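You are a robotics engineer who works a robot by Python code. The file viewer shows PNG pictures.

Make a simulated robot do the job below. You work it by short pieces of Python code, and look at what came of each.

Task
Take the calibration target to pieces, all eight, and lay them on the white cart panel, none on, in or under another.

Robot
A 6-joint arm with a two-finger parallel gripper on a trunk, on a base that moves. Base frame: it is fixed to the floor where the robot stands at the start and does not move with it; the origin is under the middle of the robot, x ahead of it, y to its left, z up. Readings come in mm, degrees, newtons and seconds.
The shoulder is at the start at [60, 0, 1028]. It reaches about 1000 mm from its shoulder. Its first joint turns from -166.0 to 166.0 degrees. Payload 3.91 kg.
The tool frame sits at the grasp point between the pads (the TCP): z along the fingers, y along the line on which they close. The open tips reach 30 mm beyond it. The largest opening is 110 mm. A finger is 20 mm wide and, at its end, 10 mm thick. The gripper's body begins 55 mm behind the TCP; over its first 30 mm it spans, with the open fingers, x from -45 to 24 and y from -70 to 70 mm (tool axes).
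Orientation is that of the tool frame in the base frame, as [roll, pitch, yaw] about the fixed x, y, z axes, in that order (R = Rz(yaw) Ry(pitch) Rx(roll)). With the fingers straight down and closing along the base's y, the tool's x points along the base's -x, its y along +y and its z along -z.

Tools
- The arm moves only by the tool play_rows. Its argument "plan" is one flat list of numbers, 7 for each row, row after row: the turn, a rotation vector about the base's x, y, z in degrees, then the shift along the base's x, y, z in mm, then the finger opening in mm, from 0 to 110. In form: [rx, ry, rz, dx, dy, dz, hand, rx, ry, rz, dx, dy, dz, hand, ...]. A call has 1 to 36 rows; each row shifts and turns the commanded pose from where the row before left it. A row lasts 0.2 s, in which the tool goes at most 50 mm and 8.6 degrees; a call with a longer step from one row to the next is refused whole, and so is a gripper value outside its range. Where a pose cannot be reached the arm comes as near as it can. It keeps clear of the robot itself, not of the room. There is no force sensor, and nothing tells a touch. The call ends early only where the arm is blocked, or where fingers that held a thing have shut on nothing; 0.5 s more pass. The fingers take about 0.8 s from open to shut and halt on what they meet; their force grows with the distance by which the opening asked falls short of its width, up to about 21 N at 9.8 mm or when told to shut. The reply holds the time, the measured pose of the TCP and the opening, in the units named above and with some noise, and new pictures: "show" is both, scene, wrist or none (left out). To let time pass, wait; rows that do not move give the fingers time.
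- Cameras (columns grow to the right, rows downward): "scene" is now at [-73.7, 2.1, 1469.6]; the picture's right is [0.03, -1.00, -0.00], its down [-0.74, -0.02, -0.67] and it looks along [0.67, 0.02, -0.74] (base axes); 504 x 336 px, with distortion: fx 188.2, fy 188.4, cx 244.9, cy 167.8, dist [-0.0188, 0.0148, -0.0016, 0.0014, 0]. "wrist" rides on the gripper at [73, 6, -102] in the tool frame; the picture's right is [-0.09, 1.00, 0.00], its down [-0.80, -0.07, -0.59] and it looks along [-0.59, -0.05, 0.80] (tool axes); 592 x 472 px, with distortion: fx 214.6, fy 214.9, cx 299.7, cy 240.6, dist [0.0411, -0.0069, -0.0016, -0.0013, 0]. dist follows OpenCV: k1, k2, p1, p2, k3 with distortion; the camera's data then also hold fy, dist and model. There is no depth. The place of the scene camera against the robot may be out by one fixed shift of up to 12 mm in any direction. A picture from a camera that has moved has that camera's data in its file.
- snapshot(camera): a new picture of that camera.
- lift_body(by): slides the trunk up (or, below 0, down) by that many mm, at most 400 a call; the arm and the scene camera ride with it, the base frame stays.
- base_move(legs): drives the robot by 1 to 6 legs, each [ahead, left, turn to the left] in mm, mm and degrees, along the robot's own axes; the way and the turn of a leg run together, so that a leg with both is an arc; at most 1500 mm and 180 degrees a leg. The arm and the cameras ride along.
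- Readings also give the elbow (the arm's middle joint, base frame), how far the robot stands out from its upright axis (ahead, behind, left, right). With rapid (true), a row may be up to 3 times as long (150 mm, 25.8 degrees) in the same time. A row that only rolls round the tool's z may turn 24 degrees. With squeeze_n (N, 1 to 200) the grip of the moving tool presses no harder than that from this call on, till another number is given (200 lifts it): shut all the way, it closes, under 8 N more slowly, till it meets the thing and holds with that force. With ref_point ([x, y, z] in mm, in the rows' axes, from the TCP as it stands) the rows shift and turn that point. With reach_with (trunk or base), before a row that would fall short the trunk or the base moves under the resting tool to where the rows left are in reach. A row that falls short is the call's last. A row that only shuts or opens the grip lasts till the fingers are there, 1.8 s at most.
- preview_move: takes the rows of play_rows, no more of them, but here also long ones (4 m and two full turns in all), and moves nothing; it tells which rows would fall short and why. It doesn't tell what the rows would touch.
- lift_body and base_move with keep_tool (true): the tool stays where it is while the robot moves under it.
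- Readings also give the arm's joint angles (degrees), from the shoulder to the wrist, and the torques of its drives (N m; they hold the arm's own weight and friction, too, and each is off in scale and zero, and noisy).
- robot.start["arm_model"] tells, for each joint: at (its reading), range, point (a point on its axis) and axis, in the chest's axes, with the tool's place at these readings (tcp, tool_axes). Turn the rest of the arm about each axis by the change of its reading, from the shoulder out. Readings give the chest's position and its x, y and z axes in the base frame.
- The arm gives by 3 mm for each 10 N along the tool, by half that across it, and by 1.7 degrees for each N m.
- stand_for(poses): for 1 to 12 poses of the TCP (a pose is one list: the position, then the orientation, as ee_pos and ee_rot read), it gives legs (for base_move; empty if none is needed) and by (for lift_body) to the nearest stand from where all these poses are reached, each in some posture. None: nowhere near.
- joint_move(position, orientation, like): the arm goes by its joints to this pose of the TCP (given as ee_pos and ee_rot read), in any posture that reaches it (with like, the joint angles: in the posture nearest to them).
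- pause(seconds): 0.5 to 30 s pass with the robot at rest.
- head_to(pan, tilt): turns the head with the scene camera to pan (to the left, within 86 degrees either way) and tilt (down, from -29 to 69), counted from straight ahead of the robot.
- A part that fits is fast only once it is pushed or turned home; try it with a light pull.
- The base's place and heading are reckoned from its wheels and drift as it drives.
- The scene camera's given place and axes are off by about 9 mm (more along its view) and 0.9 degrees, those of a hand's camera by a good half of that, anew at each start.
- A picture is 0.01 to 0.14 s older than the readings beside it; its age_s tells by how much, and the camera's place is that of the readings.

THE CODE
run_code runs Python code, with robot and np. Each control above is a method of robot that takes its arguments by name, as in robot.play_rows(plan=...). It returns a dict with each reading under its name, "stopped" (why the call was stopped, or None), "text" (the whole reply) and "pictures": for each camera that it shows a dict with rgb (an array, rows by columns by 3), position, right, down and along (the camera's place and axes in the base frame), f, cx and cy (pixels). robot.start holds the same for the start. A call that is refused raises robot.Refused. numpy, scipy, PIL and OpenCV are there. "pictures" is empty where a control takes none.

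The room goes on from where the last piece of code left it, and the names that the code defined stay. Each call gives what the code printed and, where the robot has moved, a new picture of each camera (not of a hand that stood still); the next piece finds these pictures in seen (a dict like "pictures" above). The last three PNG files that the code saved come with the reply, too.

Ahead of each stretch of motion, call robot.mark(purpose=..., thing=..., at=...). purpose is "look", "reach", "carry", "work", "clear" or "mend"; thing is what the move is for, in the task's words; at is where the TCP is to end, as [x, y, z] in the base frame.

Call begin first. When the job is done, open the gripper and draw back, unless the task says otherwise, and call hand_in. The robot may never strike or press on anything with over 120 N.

Request:
begin()

```text
The code runs in /workdir/runs/start0.
time: 0.0
ee_pos: [415.7, -274.6, 1079.5]
ee_rot: [-180.0, 0.0, -179.9]
opening: 110.1
joint angles: [29.2, 22.3, 0.0, 85.9, 0.0, 71.7, -29.2]
joint torques: [0.33, -14.52, -0.46, -7.78, -1.04, 0.02, -0.13]
elbow: [161.8, -58.9, 1444.7]
trunk travel left (down, up): [-443.0, 97.0]
robot x, y, heading: [-0.5, 0.4, -0.1]
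stands out: [499.0, 280.0, 280.0, 344.0]
chest position: [0.3, 0.7, 1027.9]
chest axes: [[1.0, 0.0, -0.0006], [0.0, 1.0, 0.0007], [0.0006, -0.0007, 1.0]]
head pan, tilt: [1.9, 48.0]
at 0 s; pictures: scene, wrist
```

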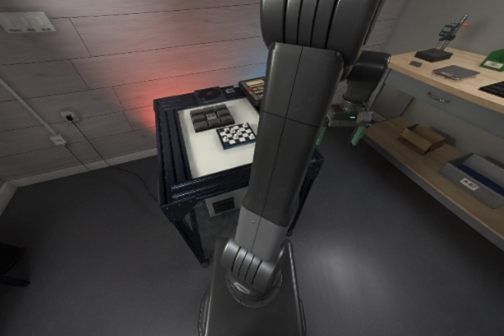

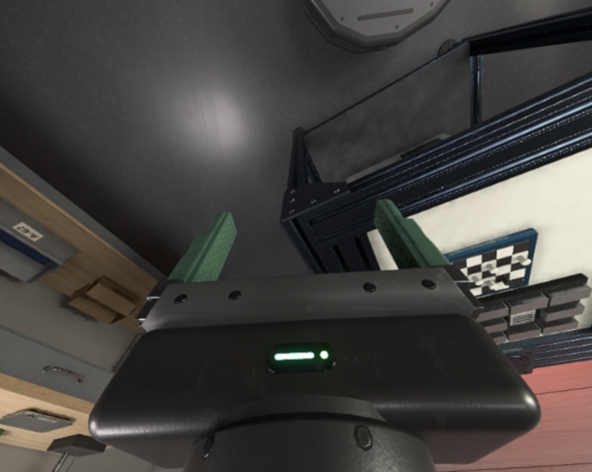

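```python
import numpy as np, cv2
from PIL import Image
print(robot.start.keys())
for k,v in robot.start.items():
    if k!='pictures': print(k, v)
for c,p in robot.start['pictures'].items():
    print(c, {k:(v if k!='rgb' else v.shape) for k,v in p.items()})
def crop(p,x0,y0,x1,y1,s,name):
    im=Image.fromarray(p['rgb'][y0:y1,x0:x1]).resize(((x1-x0)*s,(y1-y0)*s),Image.LANCZOS); im.save(name)
crop(robot.start['pictures']['scene'],140,60,340,230,6,'a.png')
crop(robot.start['pictures']['wrist'],400,190,592,380,6,'b.png')
print([m for m in dir(robot) if not m.startswith('_')])
```

```text
dict_keys(['stopped', 'text', 'time', 'ee_pos', 'ee_rot', 'opening', 'joint angles', 'joint torques', 'elbow', 'trunk travel left (down, up)', 'robot x, y, heading', 'stands out', 'chest position', 'chest axes', 'head pan, tilt', 'pictures', 'arm_model'])
stopped None
text time: 0.0
ee_pos: [415.7, -274.6, 1079.5]
ee_rot: [-180.0, 0.0, -179.9]
opening: 110.1
joint angles: [29.2, 22.3, 0.0, 85.9, 0.0, 71.7, -29.2]
joint torques: [0.33, -14.52, -0.46, -7.78, -1.04, 0.02, -0.13]
elbow: [161.8, -58.9, 1444.7]
trunk travel left (down, up): [-443.0, 97.0]
robot x, y, heading: [-0.5, 0.4, -0.1]
stands out: [499.0, 280.0, 280.0, 344.0]
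chest position: [0.3, 0.7, 1027.9]
chest axes: [[1.0, 0.0, -0.0006], [0.0, 1.0, 0.0007], [0.0006, -0.0007, 1.0]]
head pan, tilt: [1.9, 48.0]
time 0.0
ee_pos [415.7, -274.6, 1079.5]
ee_rot [-180.0, 0.0, -179.9]
opening 110.1
joint angles [29.2, 22.3, 0.0, 85.9, 0.0, 71.7, -29.2]
joint torques [0.33, -14.52, -0.46, -7.78, -1.04, 0.02, -0.13]
elbow [161.8, -58.9, 1444.7]
trunk travel left (down, up) [-443.0, 97.0]
robot x, y, heading [-0.5, 0.4, -0.1]
stands out [499.0, 280.0, 280.0, 344.0]
chest position [0.3, 0.7, 1027.9]
chest axes [[1.0, 0.0, -0.0006], [0.0, 1.0, 0.0007], [0.0006, -0.0007, 1.0]]
head pan, tilt [1.9, 48.0]
arm_model {'at': [29.24, 22.31, 0.0, 85.94, 0.0, 71.74, -29.24], 'range': [[-164.0, 164.0], [-84.0, 118.0], [0.0, 0.0], [2.0, 152.0], [-164.0, 164.0], [-115.0, 115.0], [-172.0, 172.0]], 'point': [[59.5, 0.6, -179.8], [59.4, 0.7, 0.2], [102.0, -23.1, 119.5], [161.2, -56.1, 417.1], [243.0, -101.9, 333.6], [414.1, -272.4, 257.1], [414.2, -272.4, 187.1]], 'axis': [[0.0006, -0.0007, -1.0], [0.4884, 0.8726, -0.0003], [0.0, 0.0, 0.0], [0.4884, 0.8726, -0.0003], [0.8289, -0.4641, -0.3124], [0.4884, 0.8726, -0.0004], [0.0006, -0.0008, -1.0]], 'slides': [False, False, False, False, False, False, False], 'tcp': [414.3, -272.5, 52.1], 'tool_axes': [[-1.0, 0.0, -0.0006], [0.0, 1.0, -0.0008], [0.0006, -0.0008, -1.0]]}
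scene {'position': array([ -73.7,    2.1, 1469.6]), 'right': array([ 3.340e-02, -9.994e-01, -7.000e-04]), 'down': array([-0.7429, -0.0244, -0.669 ]), 'along': array([ 0.6686,  0.0229, -0.7433]), 'f': 188.2, 'cx': 244.9, 'cy': 167.8, 'fy': 188.4, 'dist': array([-0.0188,  0.0148, -0.0016,  0.0014,  0.    ]), 'model': 'radial', 'age_s': 0.021, 'rgb': (336, 504, 3)}
wrist {'position': array([ 344. , -268.8, 1180.6]), 'right': array([8.86e-02, 9.96e-01, 8.00e-04]), 'down': array([ 0.8017, -0.0718,  0.5933]), 'along': array([ 0.591 , -0.0519, -0.805 ]), 'f': 214.6, 'cx': 299.7, 'cy': 240.6, 'fy': 214.9, 'dist': array([ 0.0411, -0.0069, -0.0016, -0.0013,  0.    ]), 'model': 'radial', 'age_s': 0.031, 'rgb': (472, 592, 3)}
['Refused', 'start']
at 0 s; pictures: a.png, b.png
```

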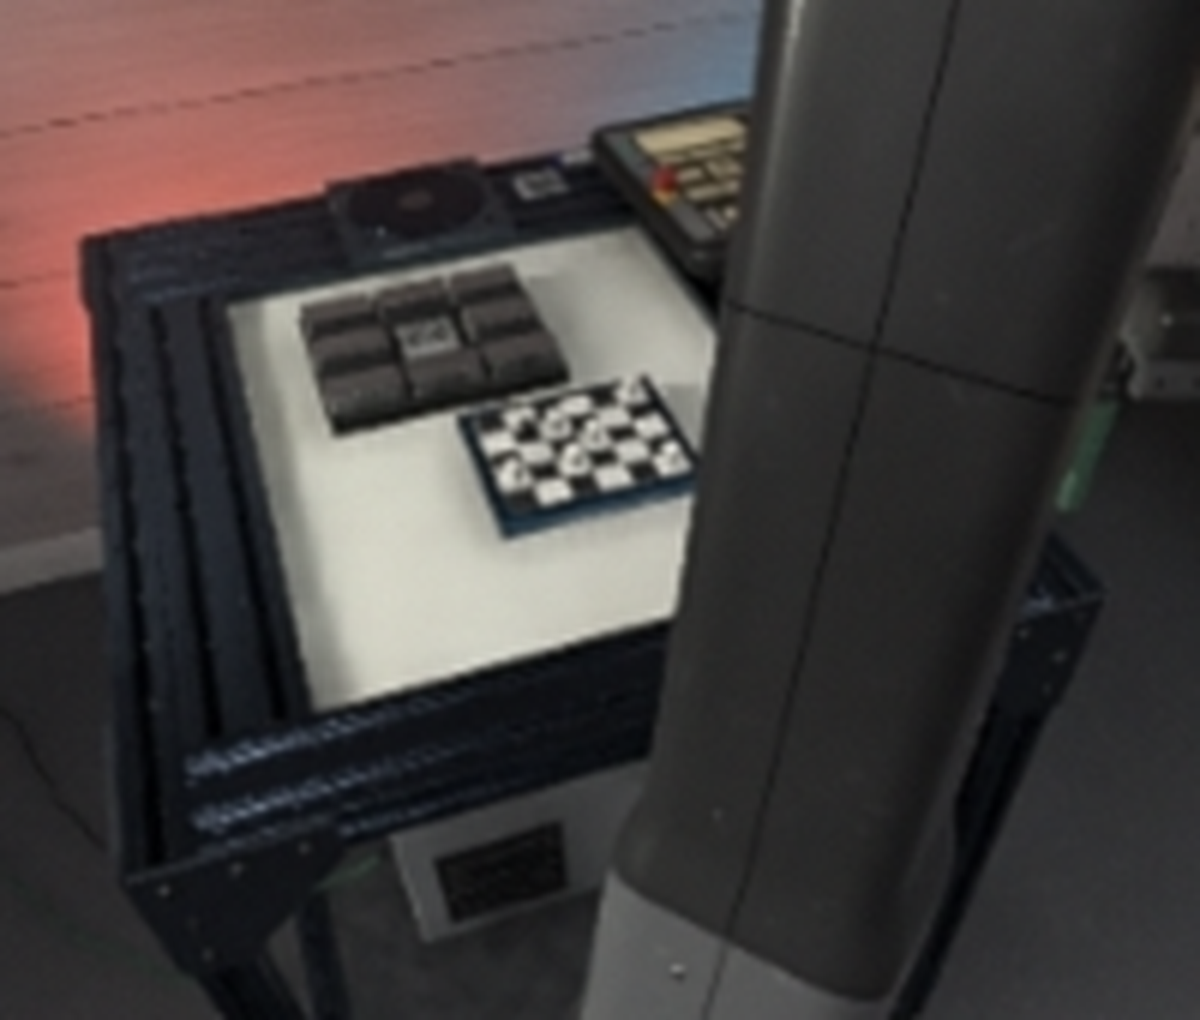

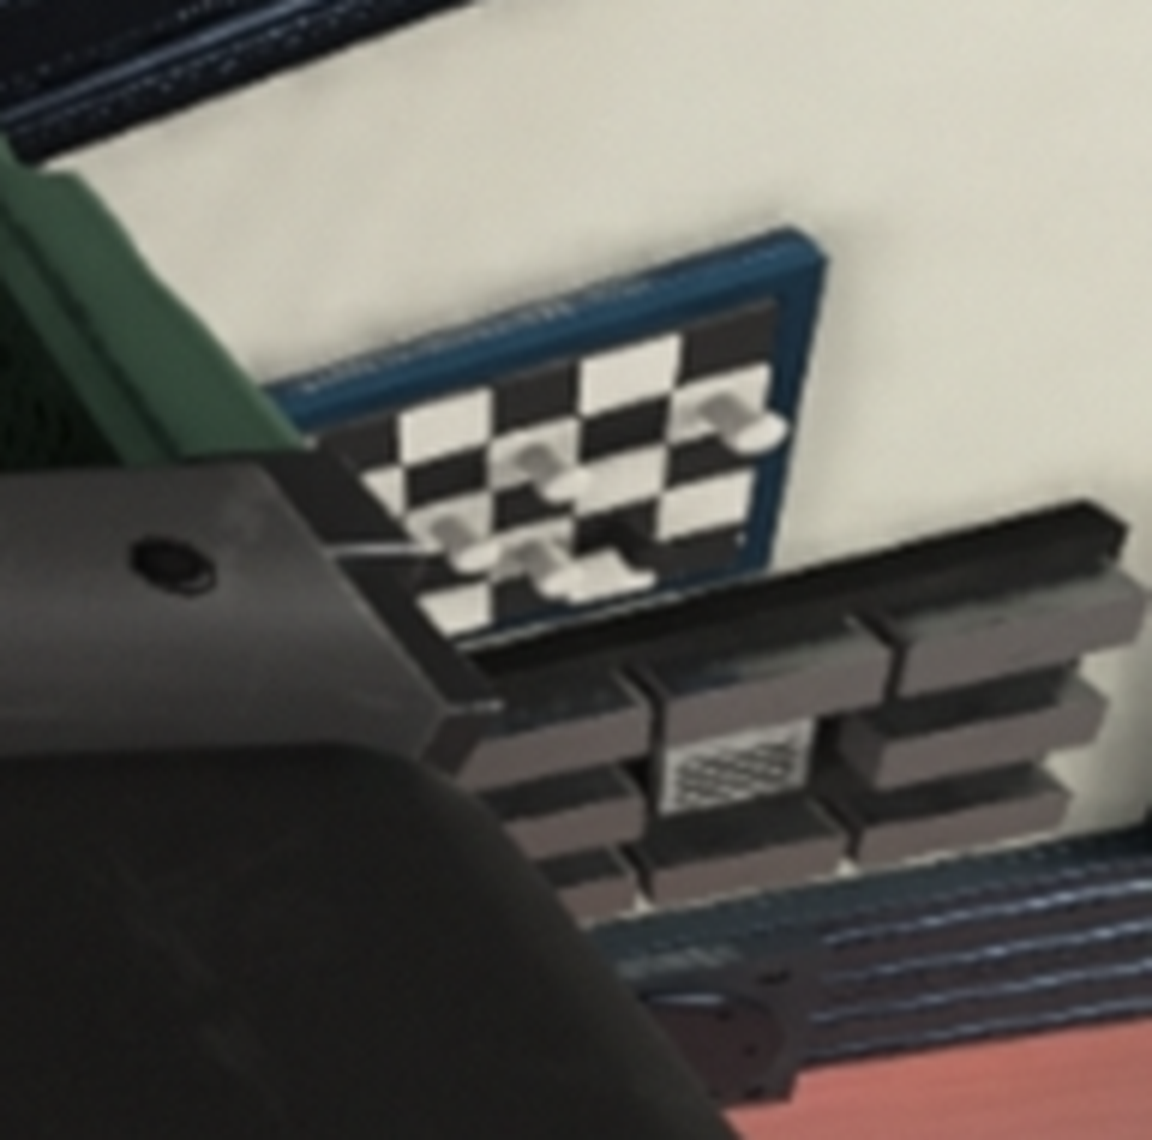

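```python
from scipy.spatial.transform import Rotation as Rot
def K(p): return np.array([[p['f'],0,p['cx']],[0,p['fy'],p['cy']],[0,0,1.]])
def Rc(p):
    M=np.stack([p['right'],p['down'],p['along']],1); u,s,vt=np.linalg.svd(M); return u@vt
def ray(p,uv):
    uv=np.array(uv,float).reshape(-1,1,2)
    n=cv2.undistortPointsIter(uv,K(p),np.array(p['dist'],float),None,None,(3,50,1e-9)).reshape(-1,2)
    d=np.c_[n,np.ones(len(n))]@Rc(p).T
    return d/np.linalg.norm(d,axis=1,keepdims=True)
def onz(p,uv,z):
    d=ray(p,uv); o=np.array(p['position'],float)
    return o+d*((z-o[2])/d[:,2:3])
def proj(p,X):
    X=np.array(X,float).reshape(-1,3); c=(X-p['position'])@Rc(p)
    x=c[:,0]/c[:,2]; y=c[:,1]/c[:,2]; k1,k2,p1,p2,k3=p['dist']; r2=x*x+y*y
    g=1+k1*r2+k2*r2*r2+k3*r2**3
    xd=x*g+2*p1*x*y+p2*(r2+2*x*x); yd=y*g+p1*(r2+2*y*y)+2*p2*x*y
    return np.c_[p['f']*xd+p['cx'],p['fy']*yd+p['cy']]
def tri(obs):
    A=np.zeros((3,3));b=np.zeros(3)
    for p,uv in obs:
        d=ray(p,uv)[0];M=np.eye(3)-np.outer(d,d);A+=M;b+=M@p['position']
    X=np.linalg.solve(A,b)
    return X,[np.round(proj(p,X)[0]-uv,1) for p,uv in obs]
S0=robot.start['pictures']['scene'];W0=robot.start['pictures']['wrist']
def sc(u,v): return np.array([140+(u+.5)/6-.5,60+(v+.5)/6-.5])
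def wr(u,v): return np.array([400+(u+.5)/6-.5,190+(v+.5)/6-.5])
np.set_printoptions(suppress=True,precision=2)
print(tri([(S0,sc(507,537)),(W0,wr(795,227))]))
print(tri([(S0,sc(553,490)),(W0,wr(630,375))]))
print(tri([(S0,sc(612,477)),(W0,wr(447,427))]))
print(tri([(S0,sc(336,436)),(W0,wr(1090,500))]))
print(tri([(S0,sc(428,337)),(W0,wr(737,765))]))
r=robot.snapshot(camera='scene'); print(r['text'])
crop(r['pictures']['scene'],205,110,265,160,18,'a.png')
Image.fromarray(W0['rgb']).resize((1184,944),Image.LANCZOS).save('b.png')
```

```text
(array([597.56, 125.38, 851.28]), [array([0.1, 0.5]), array([0.8, 1.3])])
(array([641.49,  91.09, 863.84]), [array([0.1, 0.6]), array([0.7, 1.5])])
(array([657.83,  43.16, 865.27]), [array([0.1, 0.6]), array([0.7, 1.5])])
(array([733.96, 295.27, 843.39]), [array([0.1, 0.5]), array([0.7, 1.4])])
(array([863.4 , 230.11, 861.32]), [array([0. , 0.9]), array([0.8, 2.1])])
taken
at 0 s; pictures: a.png, b.png
```

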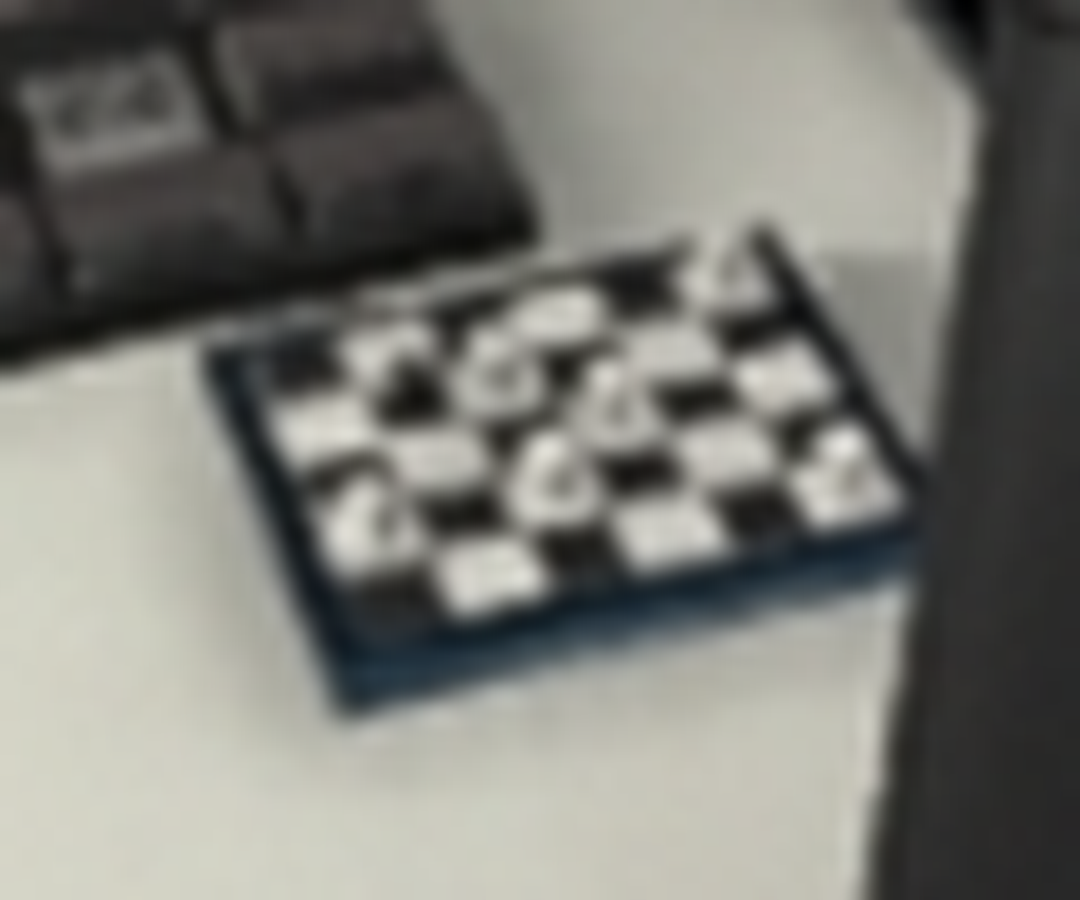

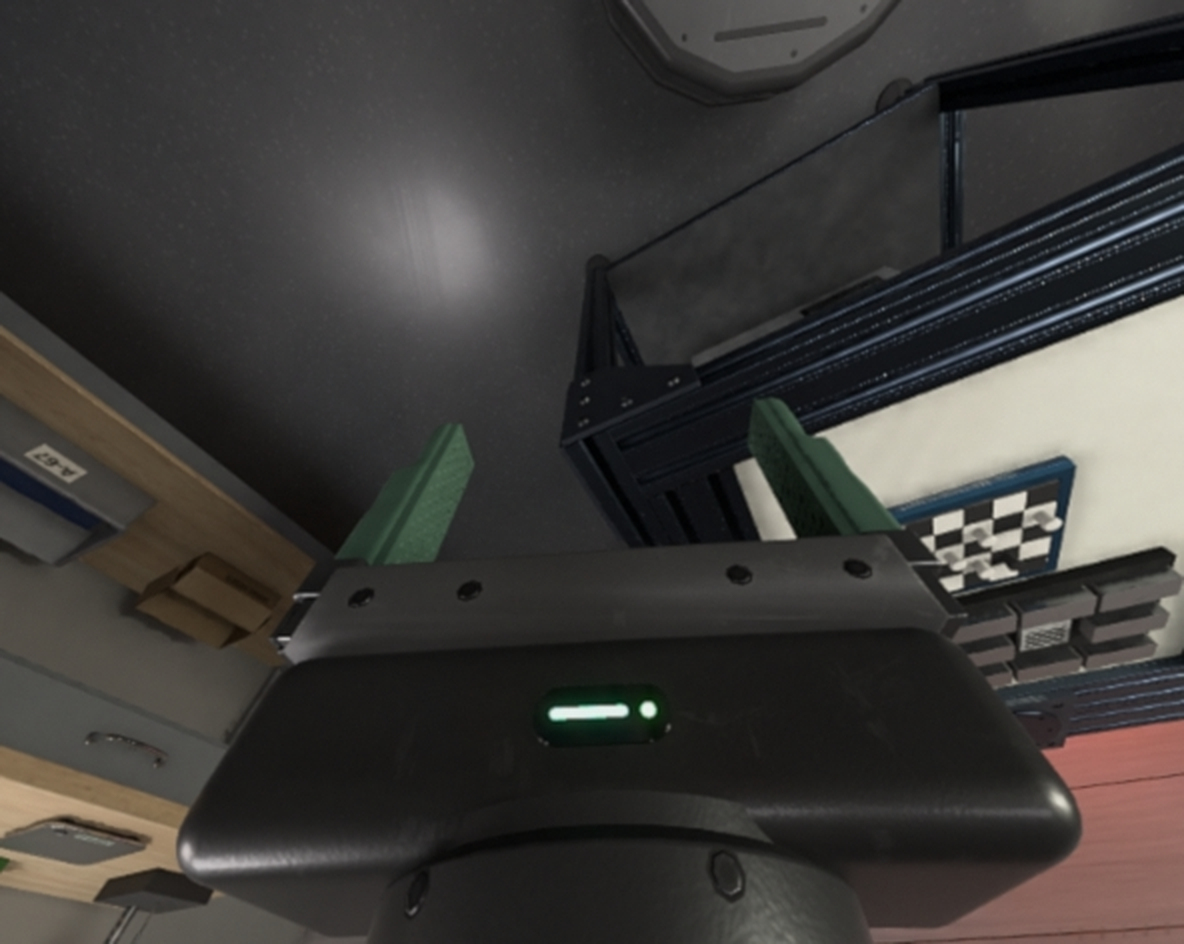

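```python
def topview(p,z,x0,x1,y0,y1,s,name=None,grid=50):
    # image: up = +x, left = +y
    xs=np.arange(x1,x0,-1/s); ys=np.arange(y1,y0,-1/s)
    Y,X=np.meshgrid(ys,xs)
    P=np.c_[X.ravel(),Y.ravel(),np.full(X.size,z)]
    uv=proj(p,P); c=(P-p['position'])@Rc(p)
    bad=(c[:,2]<1)|(np.hypot(c[:,0],c[:,1])/np.maximum(c[:,2],1e-6)>2.0); uv[bad]=-10
    uv=uv.astype(np.float32).reshape(X.shape+(2,))
    im=cv2.remap(np.ascontiguousarray(p['rgb']),uv[...,0],uv[...,1],cv2.INTER_CUBIC)
    if grid:
        for x in np.arange(np.ceil(x0/grid)*grid,x1,grid):
            r=int((x1-x)*s); cv2.putText(im,str(int(x)),(2,r),0,.45,(255,0,0),1)
            for y in np.arange(np.ceil(y0/grid)*grid,y1,grid):
                c=int((y1-y)*s); cv2.drawMarker(im,(c,r),(255,0,0),cv2.MARKER_CROSS,6,1)
        for y in np.arange(np.ceil(y0/grid)*grid,y1,grid):
            c=int((y1-y)*s); cv2.putText(im,str(int(y)),(c-10,12),0,.45,(255,0,0),1)
    if name: Image.fromarray(im).save(name)
    return im
topview(S0,848,300,1200,-350,500,1.2,'a.png');topview(W0,848,300,1200,-350,500,1.2,'b.png');
```

```text
at 0 s; pictures: a.png, b.png
```

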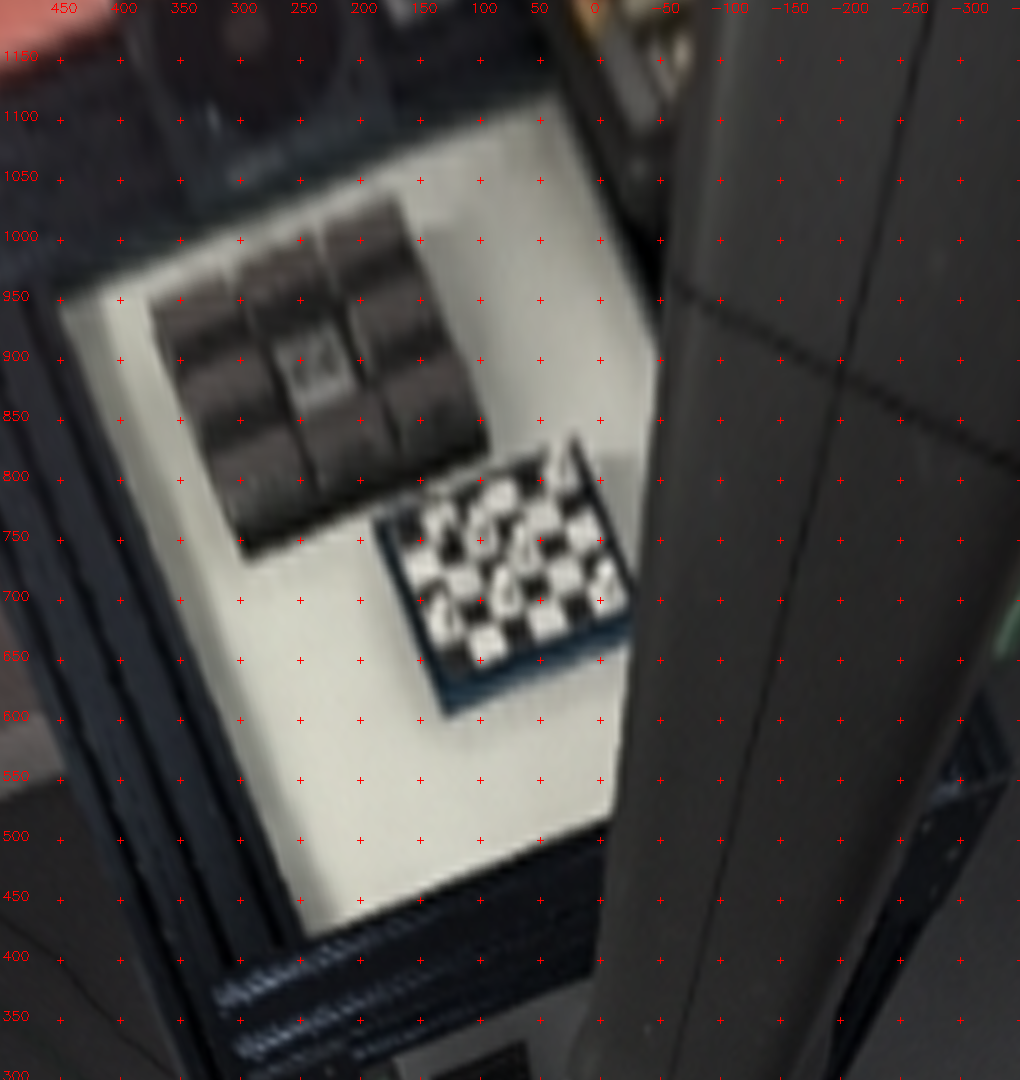

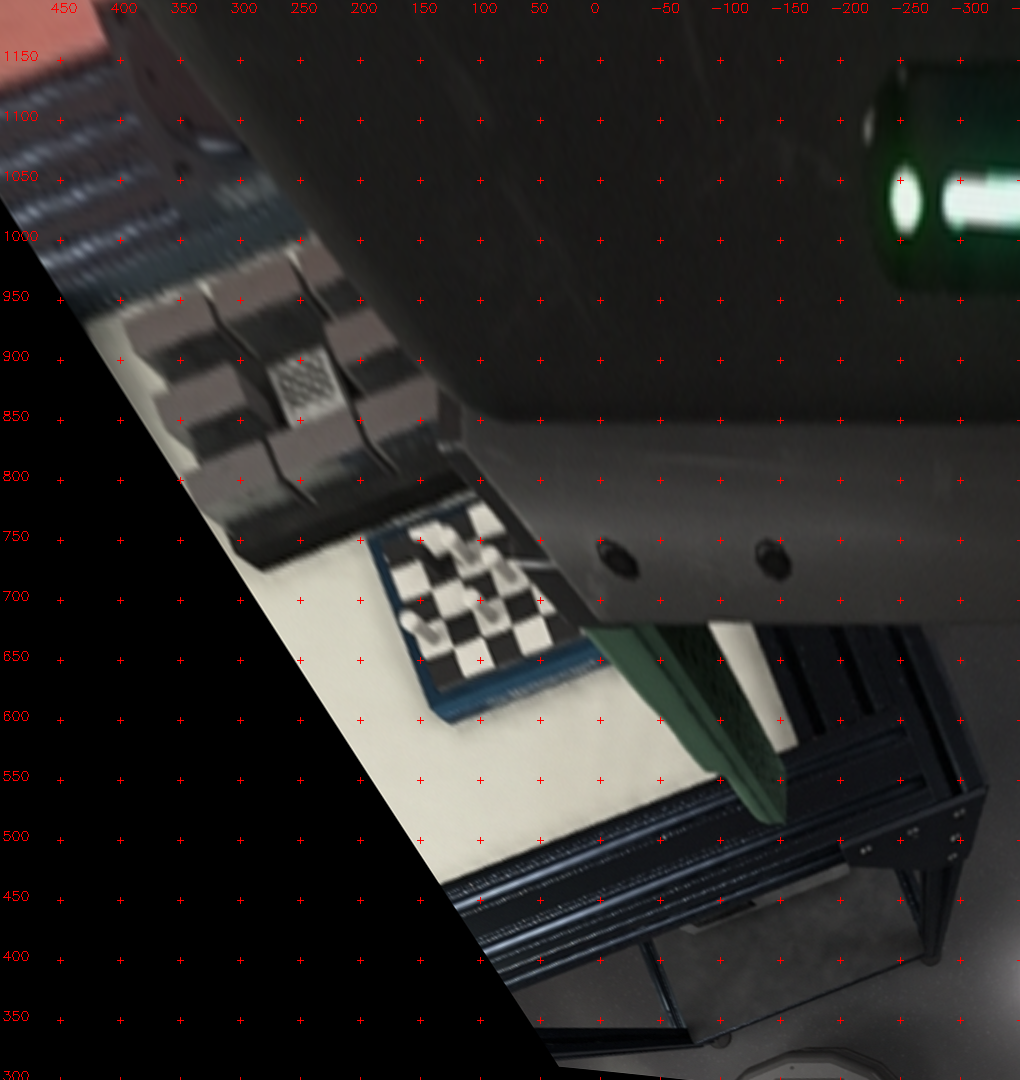

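```python
import pickle
R0=Rot.from_euler('xyz',[180,0,180],degrees=True)
cmd={'p':np.array(robot.start['ee_pos'],float),'yaw':0.1,'g':110.}
LOG=[]
def yaw_of(r):
    M=Rot.from_euler('xyz',r['ee_rot'],degrees=True).as_matrix(); return np.degrees(np.arctan2(-M[1,0],-M[0,0]))
def rows_from(P,Y,G):
    rows=[];p=cmd['p'].copy();y=cmd['yaw']
    for q,w,g in zip(P,Y,G):
        rows+=[0,0,float(w-y),*map(float,q-p),float(g)];p=q;y=w
    return rows
def play(P,Y,G,show='both',**kw):
    P=np.array(P,float)
    r=robot.play_rows(plan=rows_from(P,Y,G),show=show,**kw)
    cmd['p']=P[-1].copy();cmd['yaw']=float(Y[-1]);cmd['g']=float(G[-1])
    LOG.append(r)
    print('t',r['time'],'pos',r['ee_pos'],'rot',r['ee_rot'],'yaw %.1f'%yaw_of(r),'open',r['opening'],'stopped',r['stopped'],'| cmd',cmd['p'],round(cmd['yaw'],1),'rows',len(P))
    return r
def line(p,yaw=None,g=None,v=42,w=7.5,nmin=2,**kw):
    p=np.array(p,float);yaw=cmd['yaw'] if yaw is None else yaw;g=cmd['g'] if g is None else g
    d=np.linalg.norm(p-cmd['p']);a=abs(yaw-cmd['yaw'])
    n=max(nmin,int(np.ceil(1.5*max(d/v,a/w))))
    t=np.arange(1,n+1)/n;s=3*t*t-2*t**3
    return play(cmd['p']+np.outer(s,p-cmd['p']),cmd['yaw']+s*(yaw-cmd['yaw']),[g]*n,**kw)
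print(robot.preview_move(plan=[0,0,21,265,335,-85,110, 0,0,0,90,0,-100,110, 0,0,0,-300,100,0,110])['text'])
robot.mark(purpose='reach',thing='calibration target',at=[680,60,995])
r=line([680,60,995],21)
print(r['text'])
V1=r
```

```text
every row is in reach
t 4.2 pos [680.6, 61.5, 996.4] rot [-179.9, -0.2, -159.1] yaw 20.9 open 110.1 stopped None | cmd [680.  60. 995.] 21.0 rows 16
time: 4.2
ee_pos: [680.6, 61.5, 996.4]
ee_rot: [-179.9, -0.2, -159.1]
opening: 110.1
joint angles: [-11.7, 48.2, 0.0, 58.3, -0.1, 73.6, -9.3]
joint torques: [0.46, -24.58, -0.54, -7.74, -1.0, 0.06, -0.14]
elbow: [342.5, 60.8, 1351.2]
joints allow a turn about the tool's z of: [180.0, -160.0]
trunk travel left (down, up): [-443.0, 97.0]
robot x, y, heading: [-0.5, 0.4, -0.1]
stands out: [728.0, 280.0, 280.0, 280.0]
chest position: [1.7, -0.5, 1028.8]
chest axes: [[1.0, 0.0, -0.0016], [0.0, 1.0, -0.0003], [0.0016, 0.0003, 1.0]]
head pan, tilt: [1.9, 48.0]
at 4 s; pictures: scene, wrist
```

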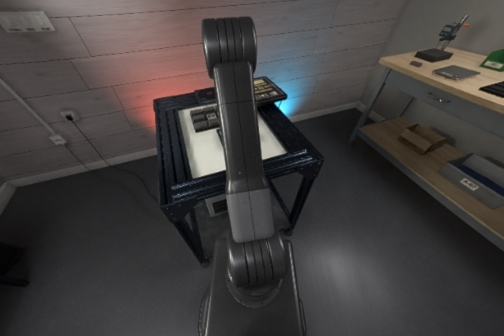

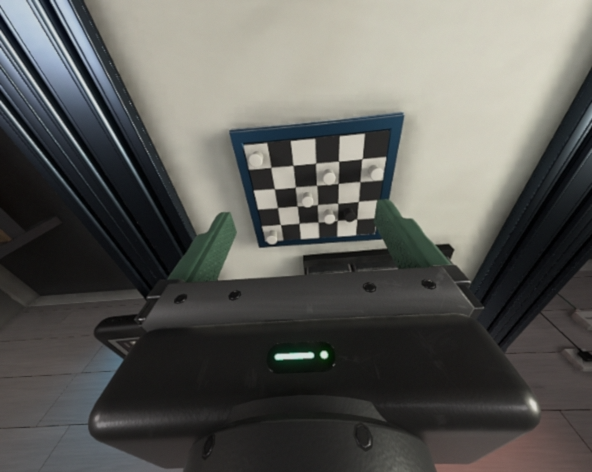

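```python
def avg(cam='wrist',n=8):
    ps=[robot.snapshot(camera=cam)['pictures'][cam] for i in range(n)]
    p=dict(ps[-1]); p['f32']=np.mean([q['rgb'].astype(np.float32) for q in ps],0); p['rgb']=np.round(p['f32']).astype(np.uint8)
    for k in ['position','right','down','along']: p[k]=np.mean([q[k] for q in ps],0)
    p['sd']=np.std([q['position'] for q in ps],0)
    return p
A1=avg(n=12);print(A1['position'],A1['sd'])
def cropg(p,x0,y0,x1,y1,s,name,gam=1.0):
    a=p.get('f32',p['rgb']).astype(np.float32)[y0:y1,x0:x1]
    a=cv2.resize(a,None,fx=s,fy=s,interpolation=cv2.INTER_CUBIC)
    Image.fromarray((255*(np.clip(a,0,255)/255)**gam).astype(np.uint8)).save(name)
cropg(A1,220,100,415,260,7,'a.png');cropg(A1,220,100,415,260,7,'b.png',0.5)
```

```text
[ 610.4   40.  1098. ] [0. 0. 0.]
at 4 s; pictures: a.png, b.png
```

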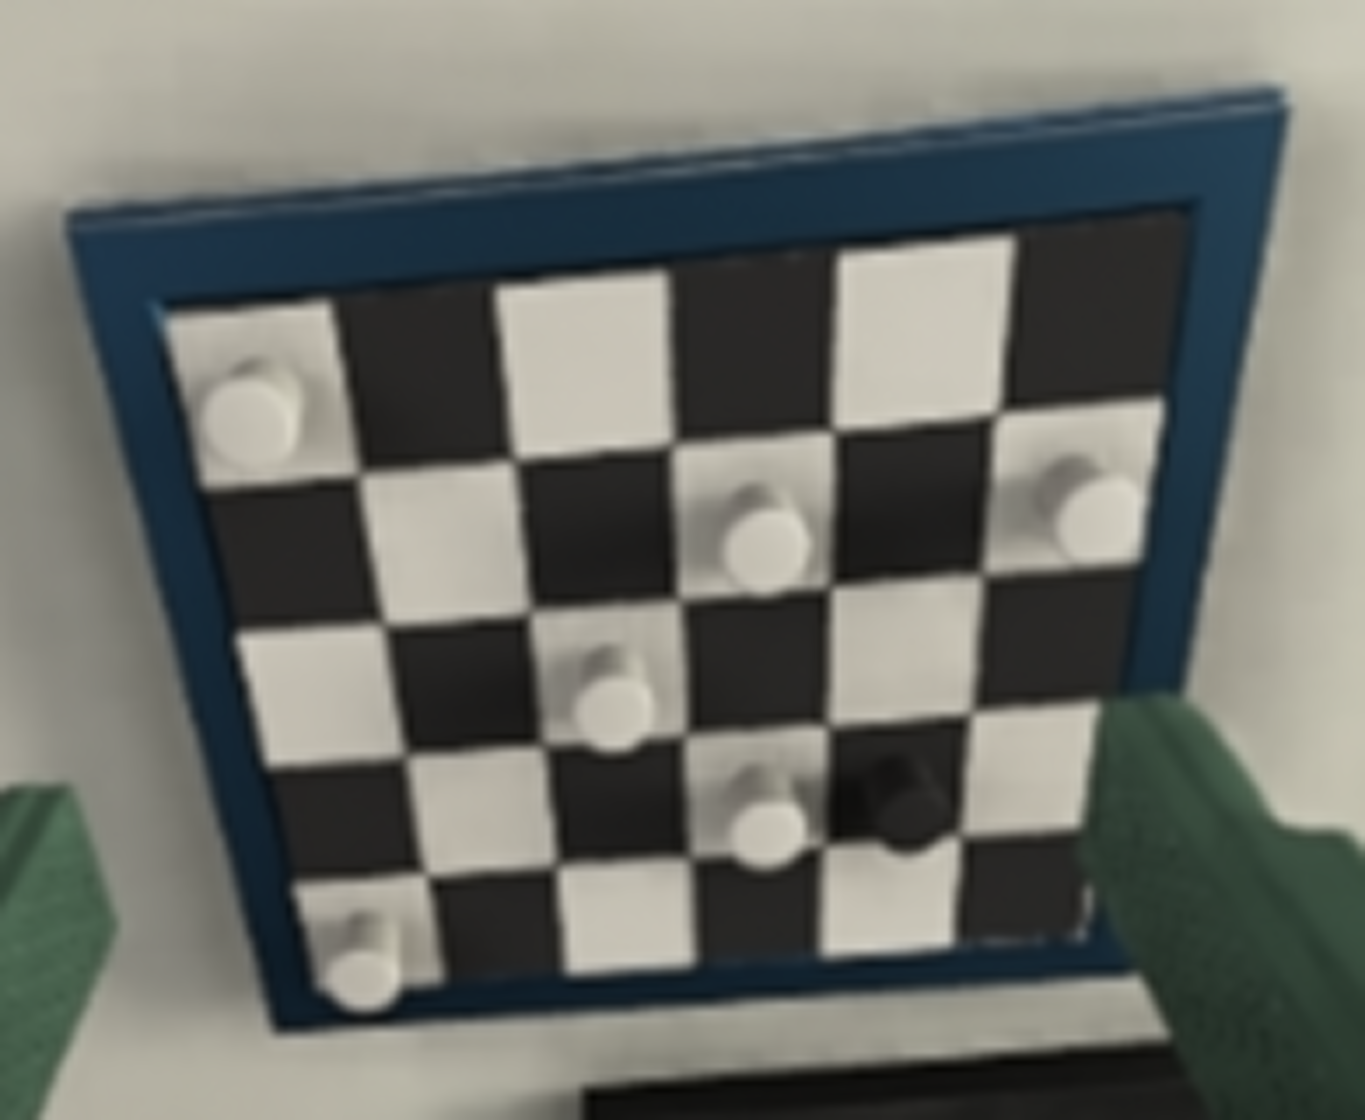

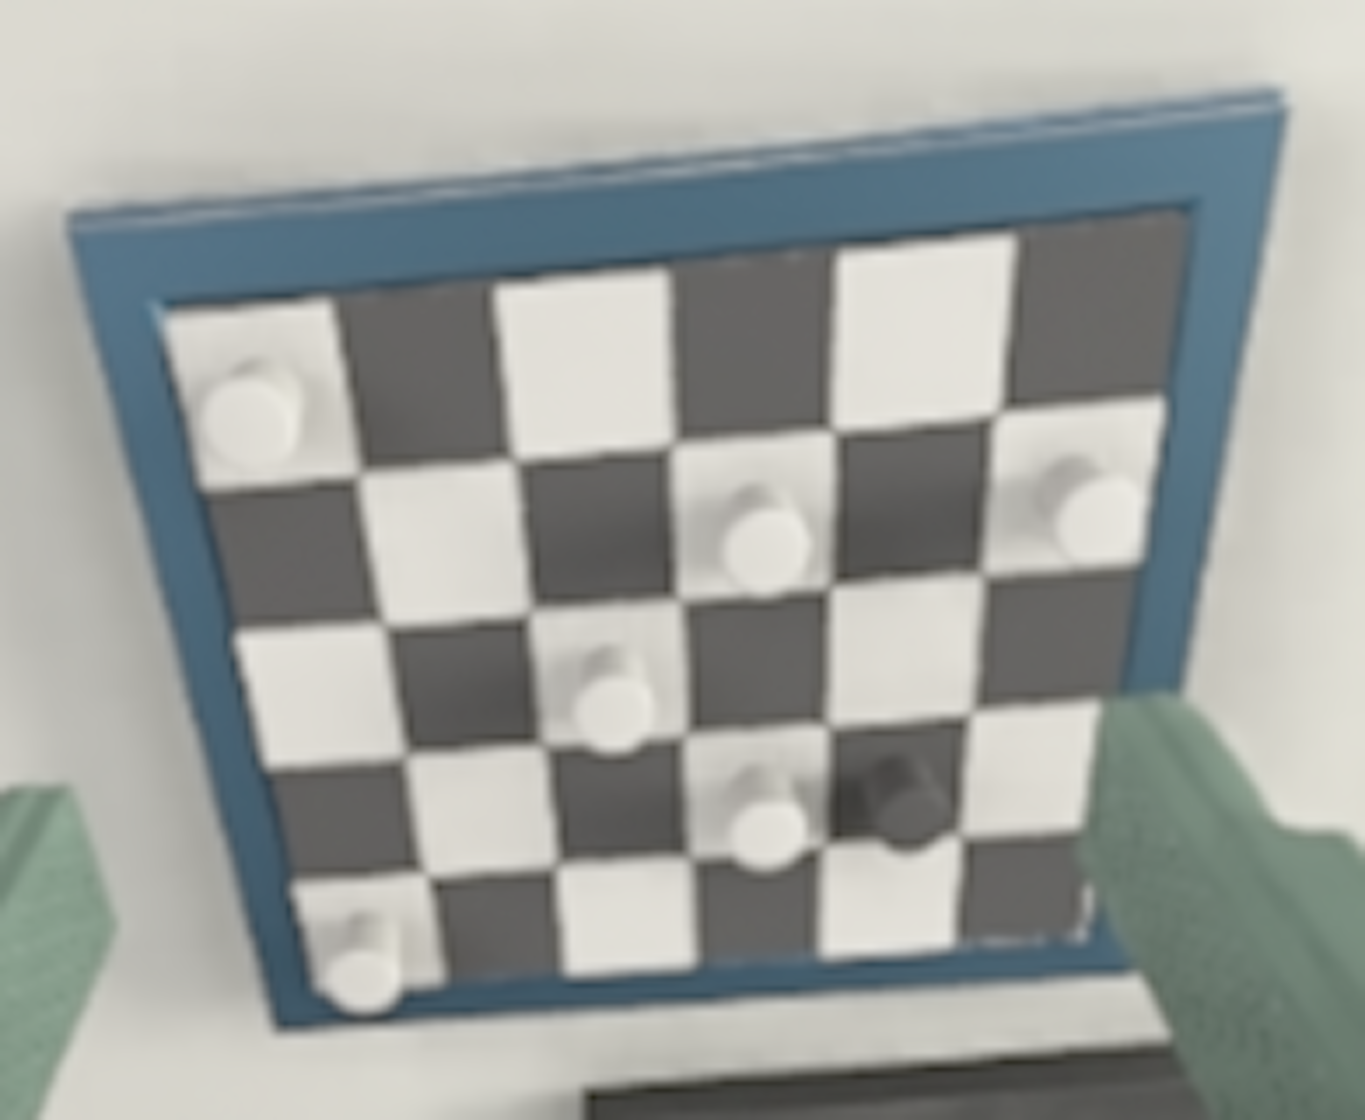

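```python
from scipy.optimize import least_squares
def gray(p): return p.get('f32',p['rgb']).astype(np.float32).mean(2)
def c7(u,v): return [220+(u+.5)/7-.5,100+(v+.5)/7-.5]
# board coords: (i along +x' rows 0..5, j along +y' cols 0..6)
src=np.array([[1,1],[1,5],[4,1],[4,5]],float);dst=np.array([c7(358,475),c7(997,417),c7(425,875),c7(960,838)])
def subpix(p,uv,w=4):
    g=cv2.resize(gray(p),None,fx=4,fy=4,interpolation=cv2.INTER_CUBIC)
    c=((np.array(uv)+.5)*4-.5).astype(np.float32).reshape(-1,1,2)
    cv2.cornerSubPix(g,c,(int(w*4),int(w*4)),(-1,-1),(3,60,1e-3))
    return (c.reshape(-1,2)+.5)/4-.5
H=cv2.getPerspectiveTransform(src.astype(np.float32),dst.astype(np.float32))
IJ=np.array([[i,j] for i in range(1,5) for j in range(1,6)],float)
uv1=subpix(A1,cv2.perspectiveTransform(IJ[None],H)[0],3)
ok,rv,tv=cv2.solvePnP(np.c_[IJ*25,np.zeros(20)],uv1.astype(float),K(A1),A1['dist'])
Rb=Rc(A1)@cv2.Rodrigues(rv)[0];print(Rot.from_matrix(Rb).as_euler('xyz',degrees=True),A1['position']+Rc(A1)@tv.ravel())
print(np.abs(cv2.projectPoints(np.c_[IJ*25,np.zeros(20)],rv,tv,K(A1),A1['dist'])[0].reshape(-1,2)-uv1).max())
idx=lambda i,j:(i-1)*5+j-1
w0pts={(1,5):wr(675,388),(1,4):wr(579,415),(1,3):wr(491,441),(1,2):wr(403,466),(2,5):wr(667,443),(3,5):wr(661,495)}
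for k,u in w0pts.items():
    w0pts[k]=subpix(W0,[u],2.5)[0];print(k,tri([(A1,uv1[idx(*k)]),(W0,w0pts[k])]))
topview(A1,864,590,830,-60,200,4.5,'a.png');topview(A1,848,400,950,-250,420,1.7,'b.png');
```

```text
[-0.08 -0.01 20.83] [678.19  -2.79 856.52]
0.43505333787123845
(1, 5) (array([659.94, 124.44, 847.45]), [array([-1.9,  1. ]), array([ 1.3, -0.6])])
(1, 4) (array([669.5 , 100.67, 846.82]), [array([-1.4,  0.9]), array([ 0.9, -0.5])])
(1, 3) (array([678.79,  76.53, 845.98]), [array([-1.3,  0.9]), array([ 0.8, -0.6])])
(1, 2) (array([688.62,  52.24, 845.52]), [array([-1.2,  1. ]), array([ 0.7, -0.6])])
(2, 5) (array([684.87, 134.26, 846.69]), [array([-1.4,  0.8]), array([ 1. , -0.5])])
(3, 5) (array([709.25, 143.98, 846.23]), [array([-1.3,  0.7]), array([ 0.9, -0.5])])
at 4 s; pictures: a.png, b.png
```

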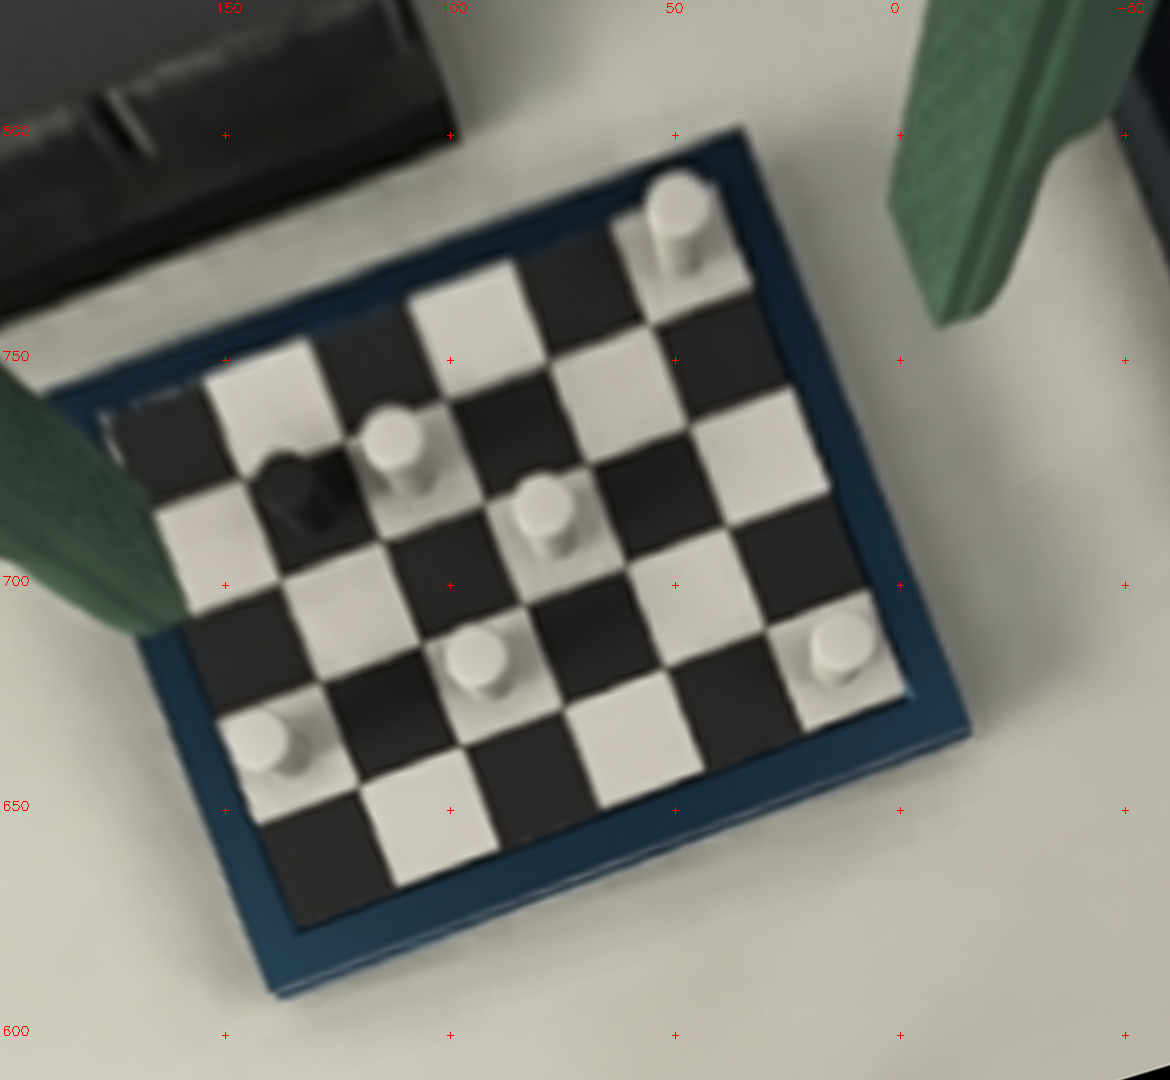

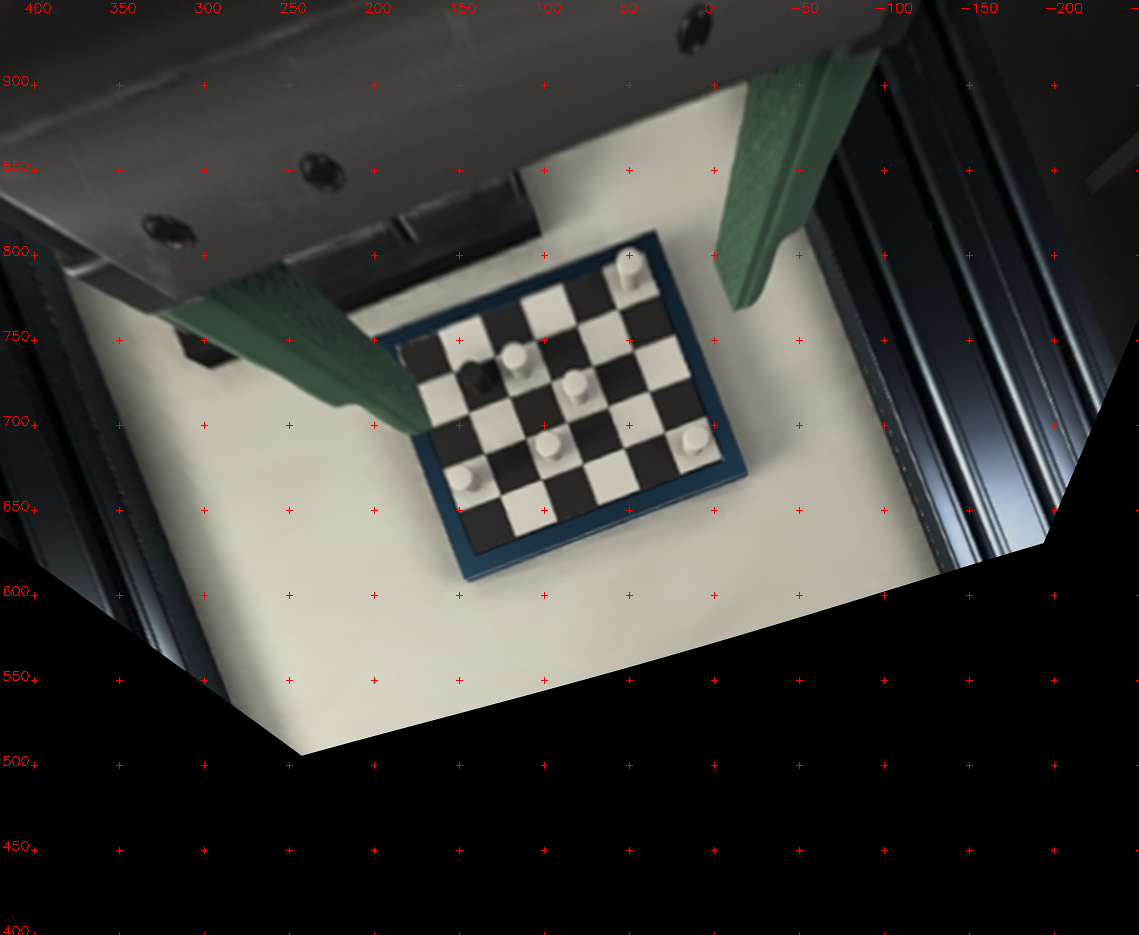

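```python
robot.mark(purpose='reach',thing='calibration target piece 1',at=[688,12,930])
r=line([688,12,930],21,44)
V2=r;A2=avg(n=10)
cropg(A2,180,60,500,300,4,'a.png')
```

```text
t 5.4 pos [687.8, 13.3, 930.3] rot [-180.0, 0.1, -159.1] yaw 20.9 open 43.8 stopped None | cmd [688.  12. 930.] 21.0 rows 3
at 5 s; pictures: scene, wrist, a.png
```

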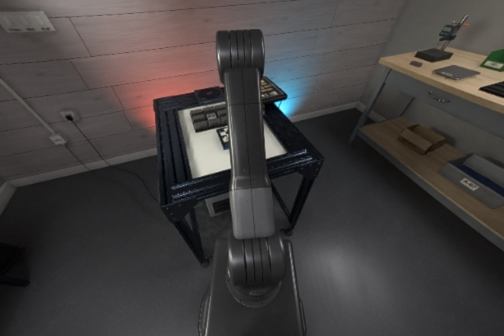

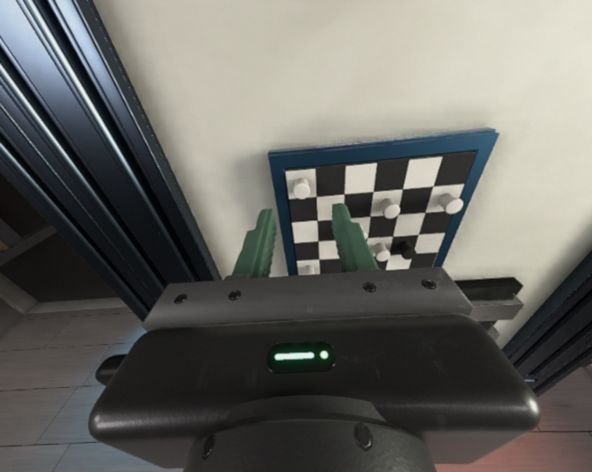

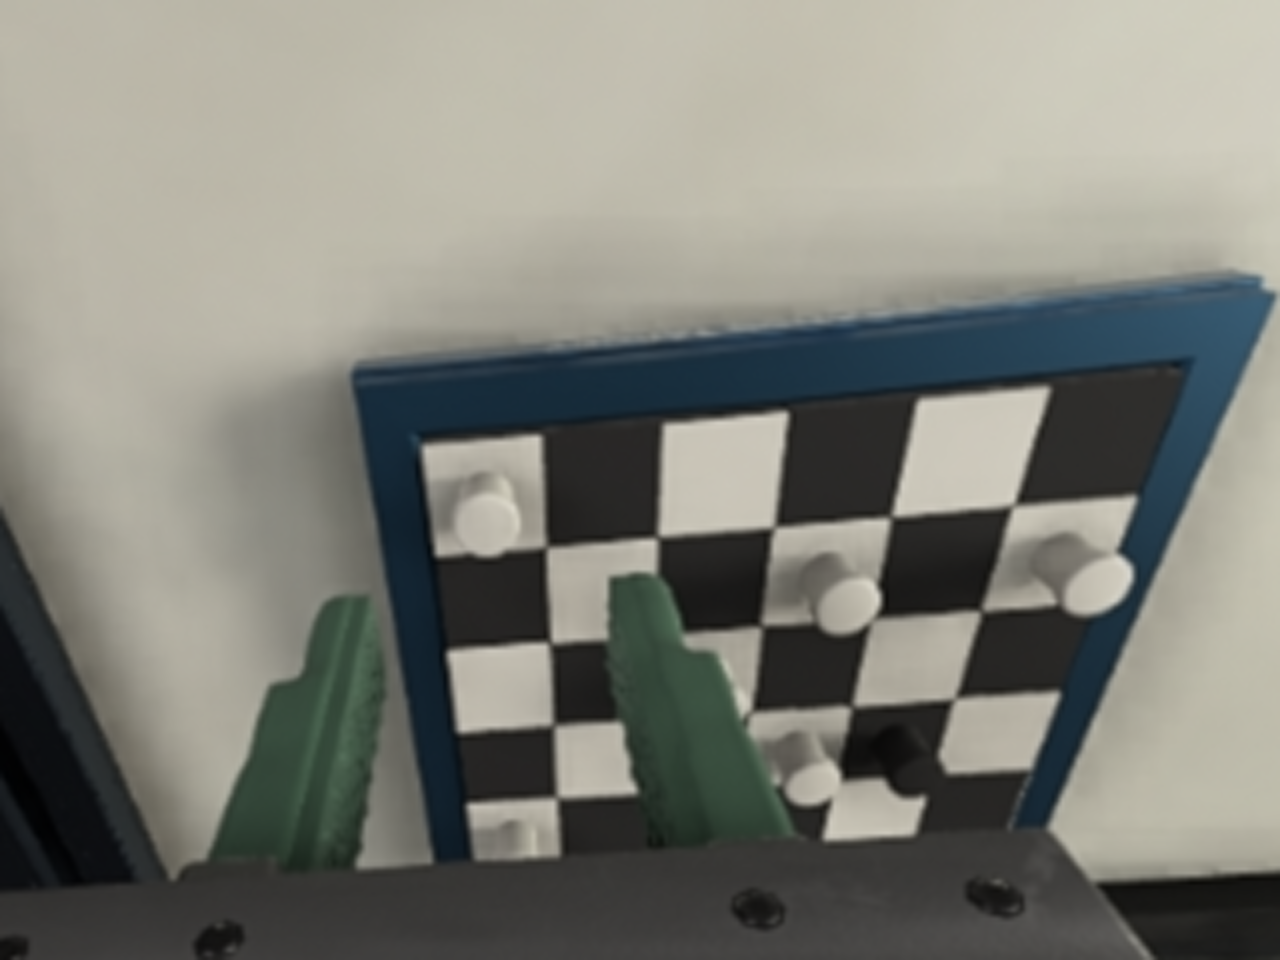

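```python
def Rz(a): return Rot.from_euler('z',a,degrees=True).as_matrix()
def bpts(B,ij,h=0):
    ij=np.array(ij,float).reshape(-1,2); return np.array(B[:3])+np.c_[ij*B[4],np.full(len(ij),h)]@Rz(B[3]).T
def corr(p,he,dv=None):
    q=dict(p);R=Rc(p);pos=p['position']+R@he[:3];R=R@Rot.from_rotvec(he[3:6],degrees=True).as_matrix()
    if dv is not None: pos=pos+dv[:3];R=Rot.from_rotvec(dv[3:],degrees=True).as_matrix()@R
    q['position']=pos;q['right'],q['down'],q['along']=R.T;return q
B=np.array([680.9,-4.5,846.8,20.8,26.])
ij2=np.array([[1,1],[1,2],[1,3],[1,4],[1,5],[2,1],[2,3],[2,5],[3,1],[3,4],[3,5],[4,1]],float)
def c4(u,v): return [180+(u+.5)/4-.5,60+(v+.5)/4-.5]
H2=cv2.getPerspectiveTransform(np.float32([[1,1],[1,5],[4,1],[3,5]]),np.float32([c4(547,547),c4(1016,507),c4(558,797),c4(956,697)]))
uv2=subpix(A2,cv2.perspectiveTransform(ij2[None],H2)[0],3)
print(uv2-proj(A2,bpts(B,ij2)))
OBS=[(A1,IJ,uv1),(A2,ij2,uv2),(W0,np.array(list(w0pts.keys()),float),np.array(list(w0pts.values())))]
def BA(OBS,extra=None):
    def f(x):
        B=x[:5];he=x[5:11];res=[he[:3]/3.,he[3:]/.35]
        for k,(p,ij,uv) in enumerate(OBS):
            dv=x[11+6*k:17+6*k];res+=[dv[:3]/.5,dv[3:]/.1,((proj(corr(p,he,dv),bpts(B,ij))-uv)/.35).ravel()]
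        if extra: res.append(extra(B,he))
        return np.concatenate(res)
    s=least_squares(f,np.r_[B,np.zeros(6+6*len(OBS))],loss='soft_l1',f_scale=2);sd=np.sqrt(np.diag(np.linalg.inv(s.jac.T@s.jac)))
    print('B',s.x[:5],sd[:5],'\nhe',s.x[5:11],sd[5:11],'cost',s.cost,len(s.fun));return s.x[:5],s.x[5:11],s.x[11:].reshape(-1,6)
B,he,dvs=BA(OBS);print(dvs)
def toolpts(r,P): return np.array(r['ee_pos'])+np.array(P,float)@Rot.from_euler('xyz',r['ee_rot'],degrees=True).as_matrix().T
def overlay(p,uvs,x0,y0,x1,y1,s,name=None,gam=1):
    a=p.get('f32',p['rgb']).astype(np.float32)[y0:y1,x0:x1]
    a=(255*(np.clip(cv2.resize(a,None,fx=s,fy=s,interpolation=cv2.INTER_CUBIC),0,255)/255)**gam).astype(np.uint8)
    for u,v in uvs: cv2.drawMarker(a,(int(round((u-x0+.5)*s-.5)),int(round((v-y0+.5)*s-.5))),(255,0,0),cv2.MARKER_CROSS,9,1)
    if name: Image.fromarray(a).save(name)
    return a
def tips(o): return [[x,sg*(o/2+t),30] for x in (10,-10) for sg in (1,-1) for t in (0,10)]
overlay(A2,proj(A2,toolpts(V2,tips(43.8))),240,160,370,260,10,'a.png');overlay(A1,proj(A1,toolpts(V1,tips(110))),190,180,420,260,6,'b.png');
```

```text
[[0.65 2.69]
 [0.16 2.59]
 [0.57 2.55]
 [0.25 2.56]
 [0.6  2.33]
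 [0.36 2.45]
 [0.4  2.24]
 [0.32 2.86]
 [0.38 2.16]
 [0.57 2.72]
 [0.29 2.54]
 [0.34 1.93]]
B [680.47  -3.5  848.6   21.24  25.91] [3.28 3.05 3.59 0.26 0.2 ] 
he [ 0.33 -1.25 -1.   -0.13  0.28 -0.32] [2.89 2.99 3.01 0.21 0.17 0.21] cost 12.324563415577018 100
[[ 0.36  0.1   0.26  0.03 -0.08 -0.02]
 [-0.37 -0.22 -0.38 -0.07  0.08  0.02]
 [ 0.01  0.12  0.11  0.04 -0.03  0.02]]
at 5 s; pictures: a.png, b.png
```

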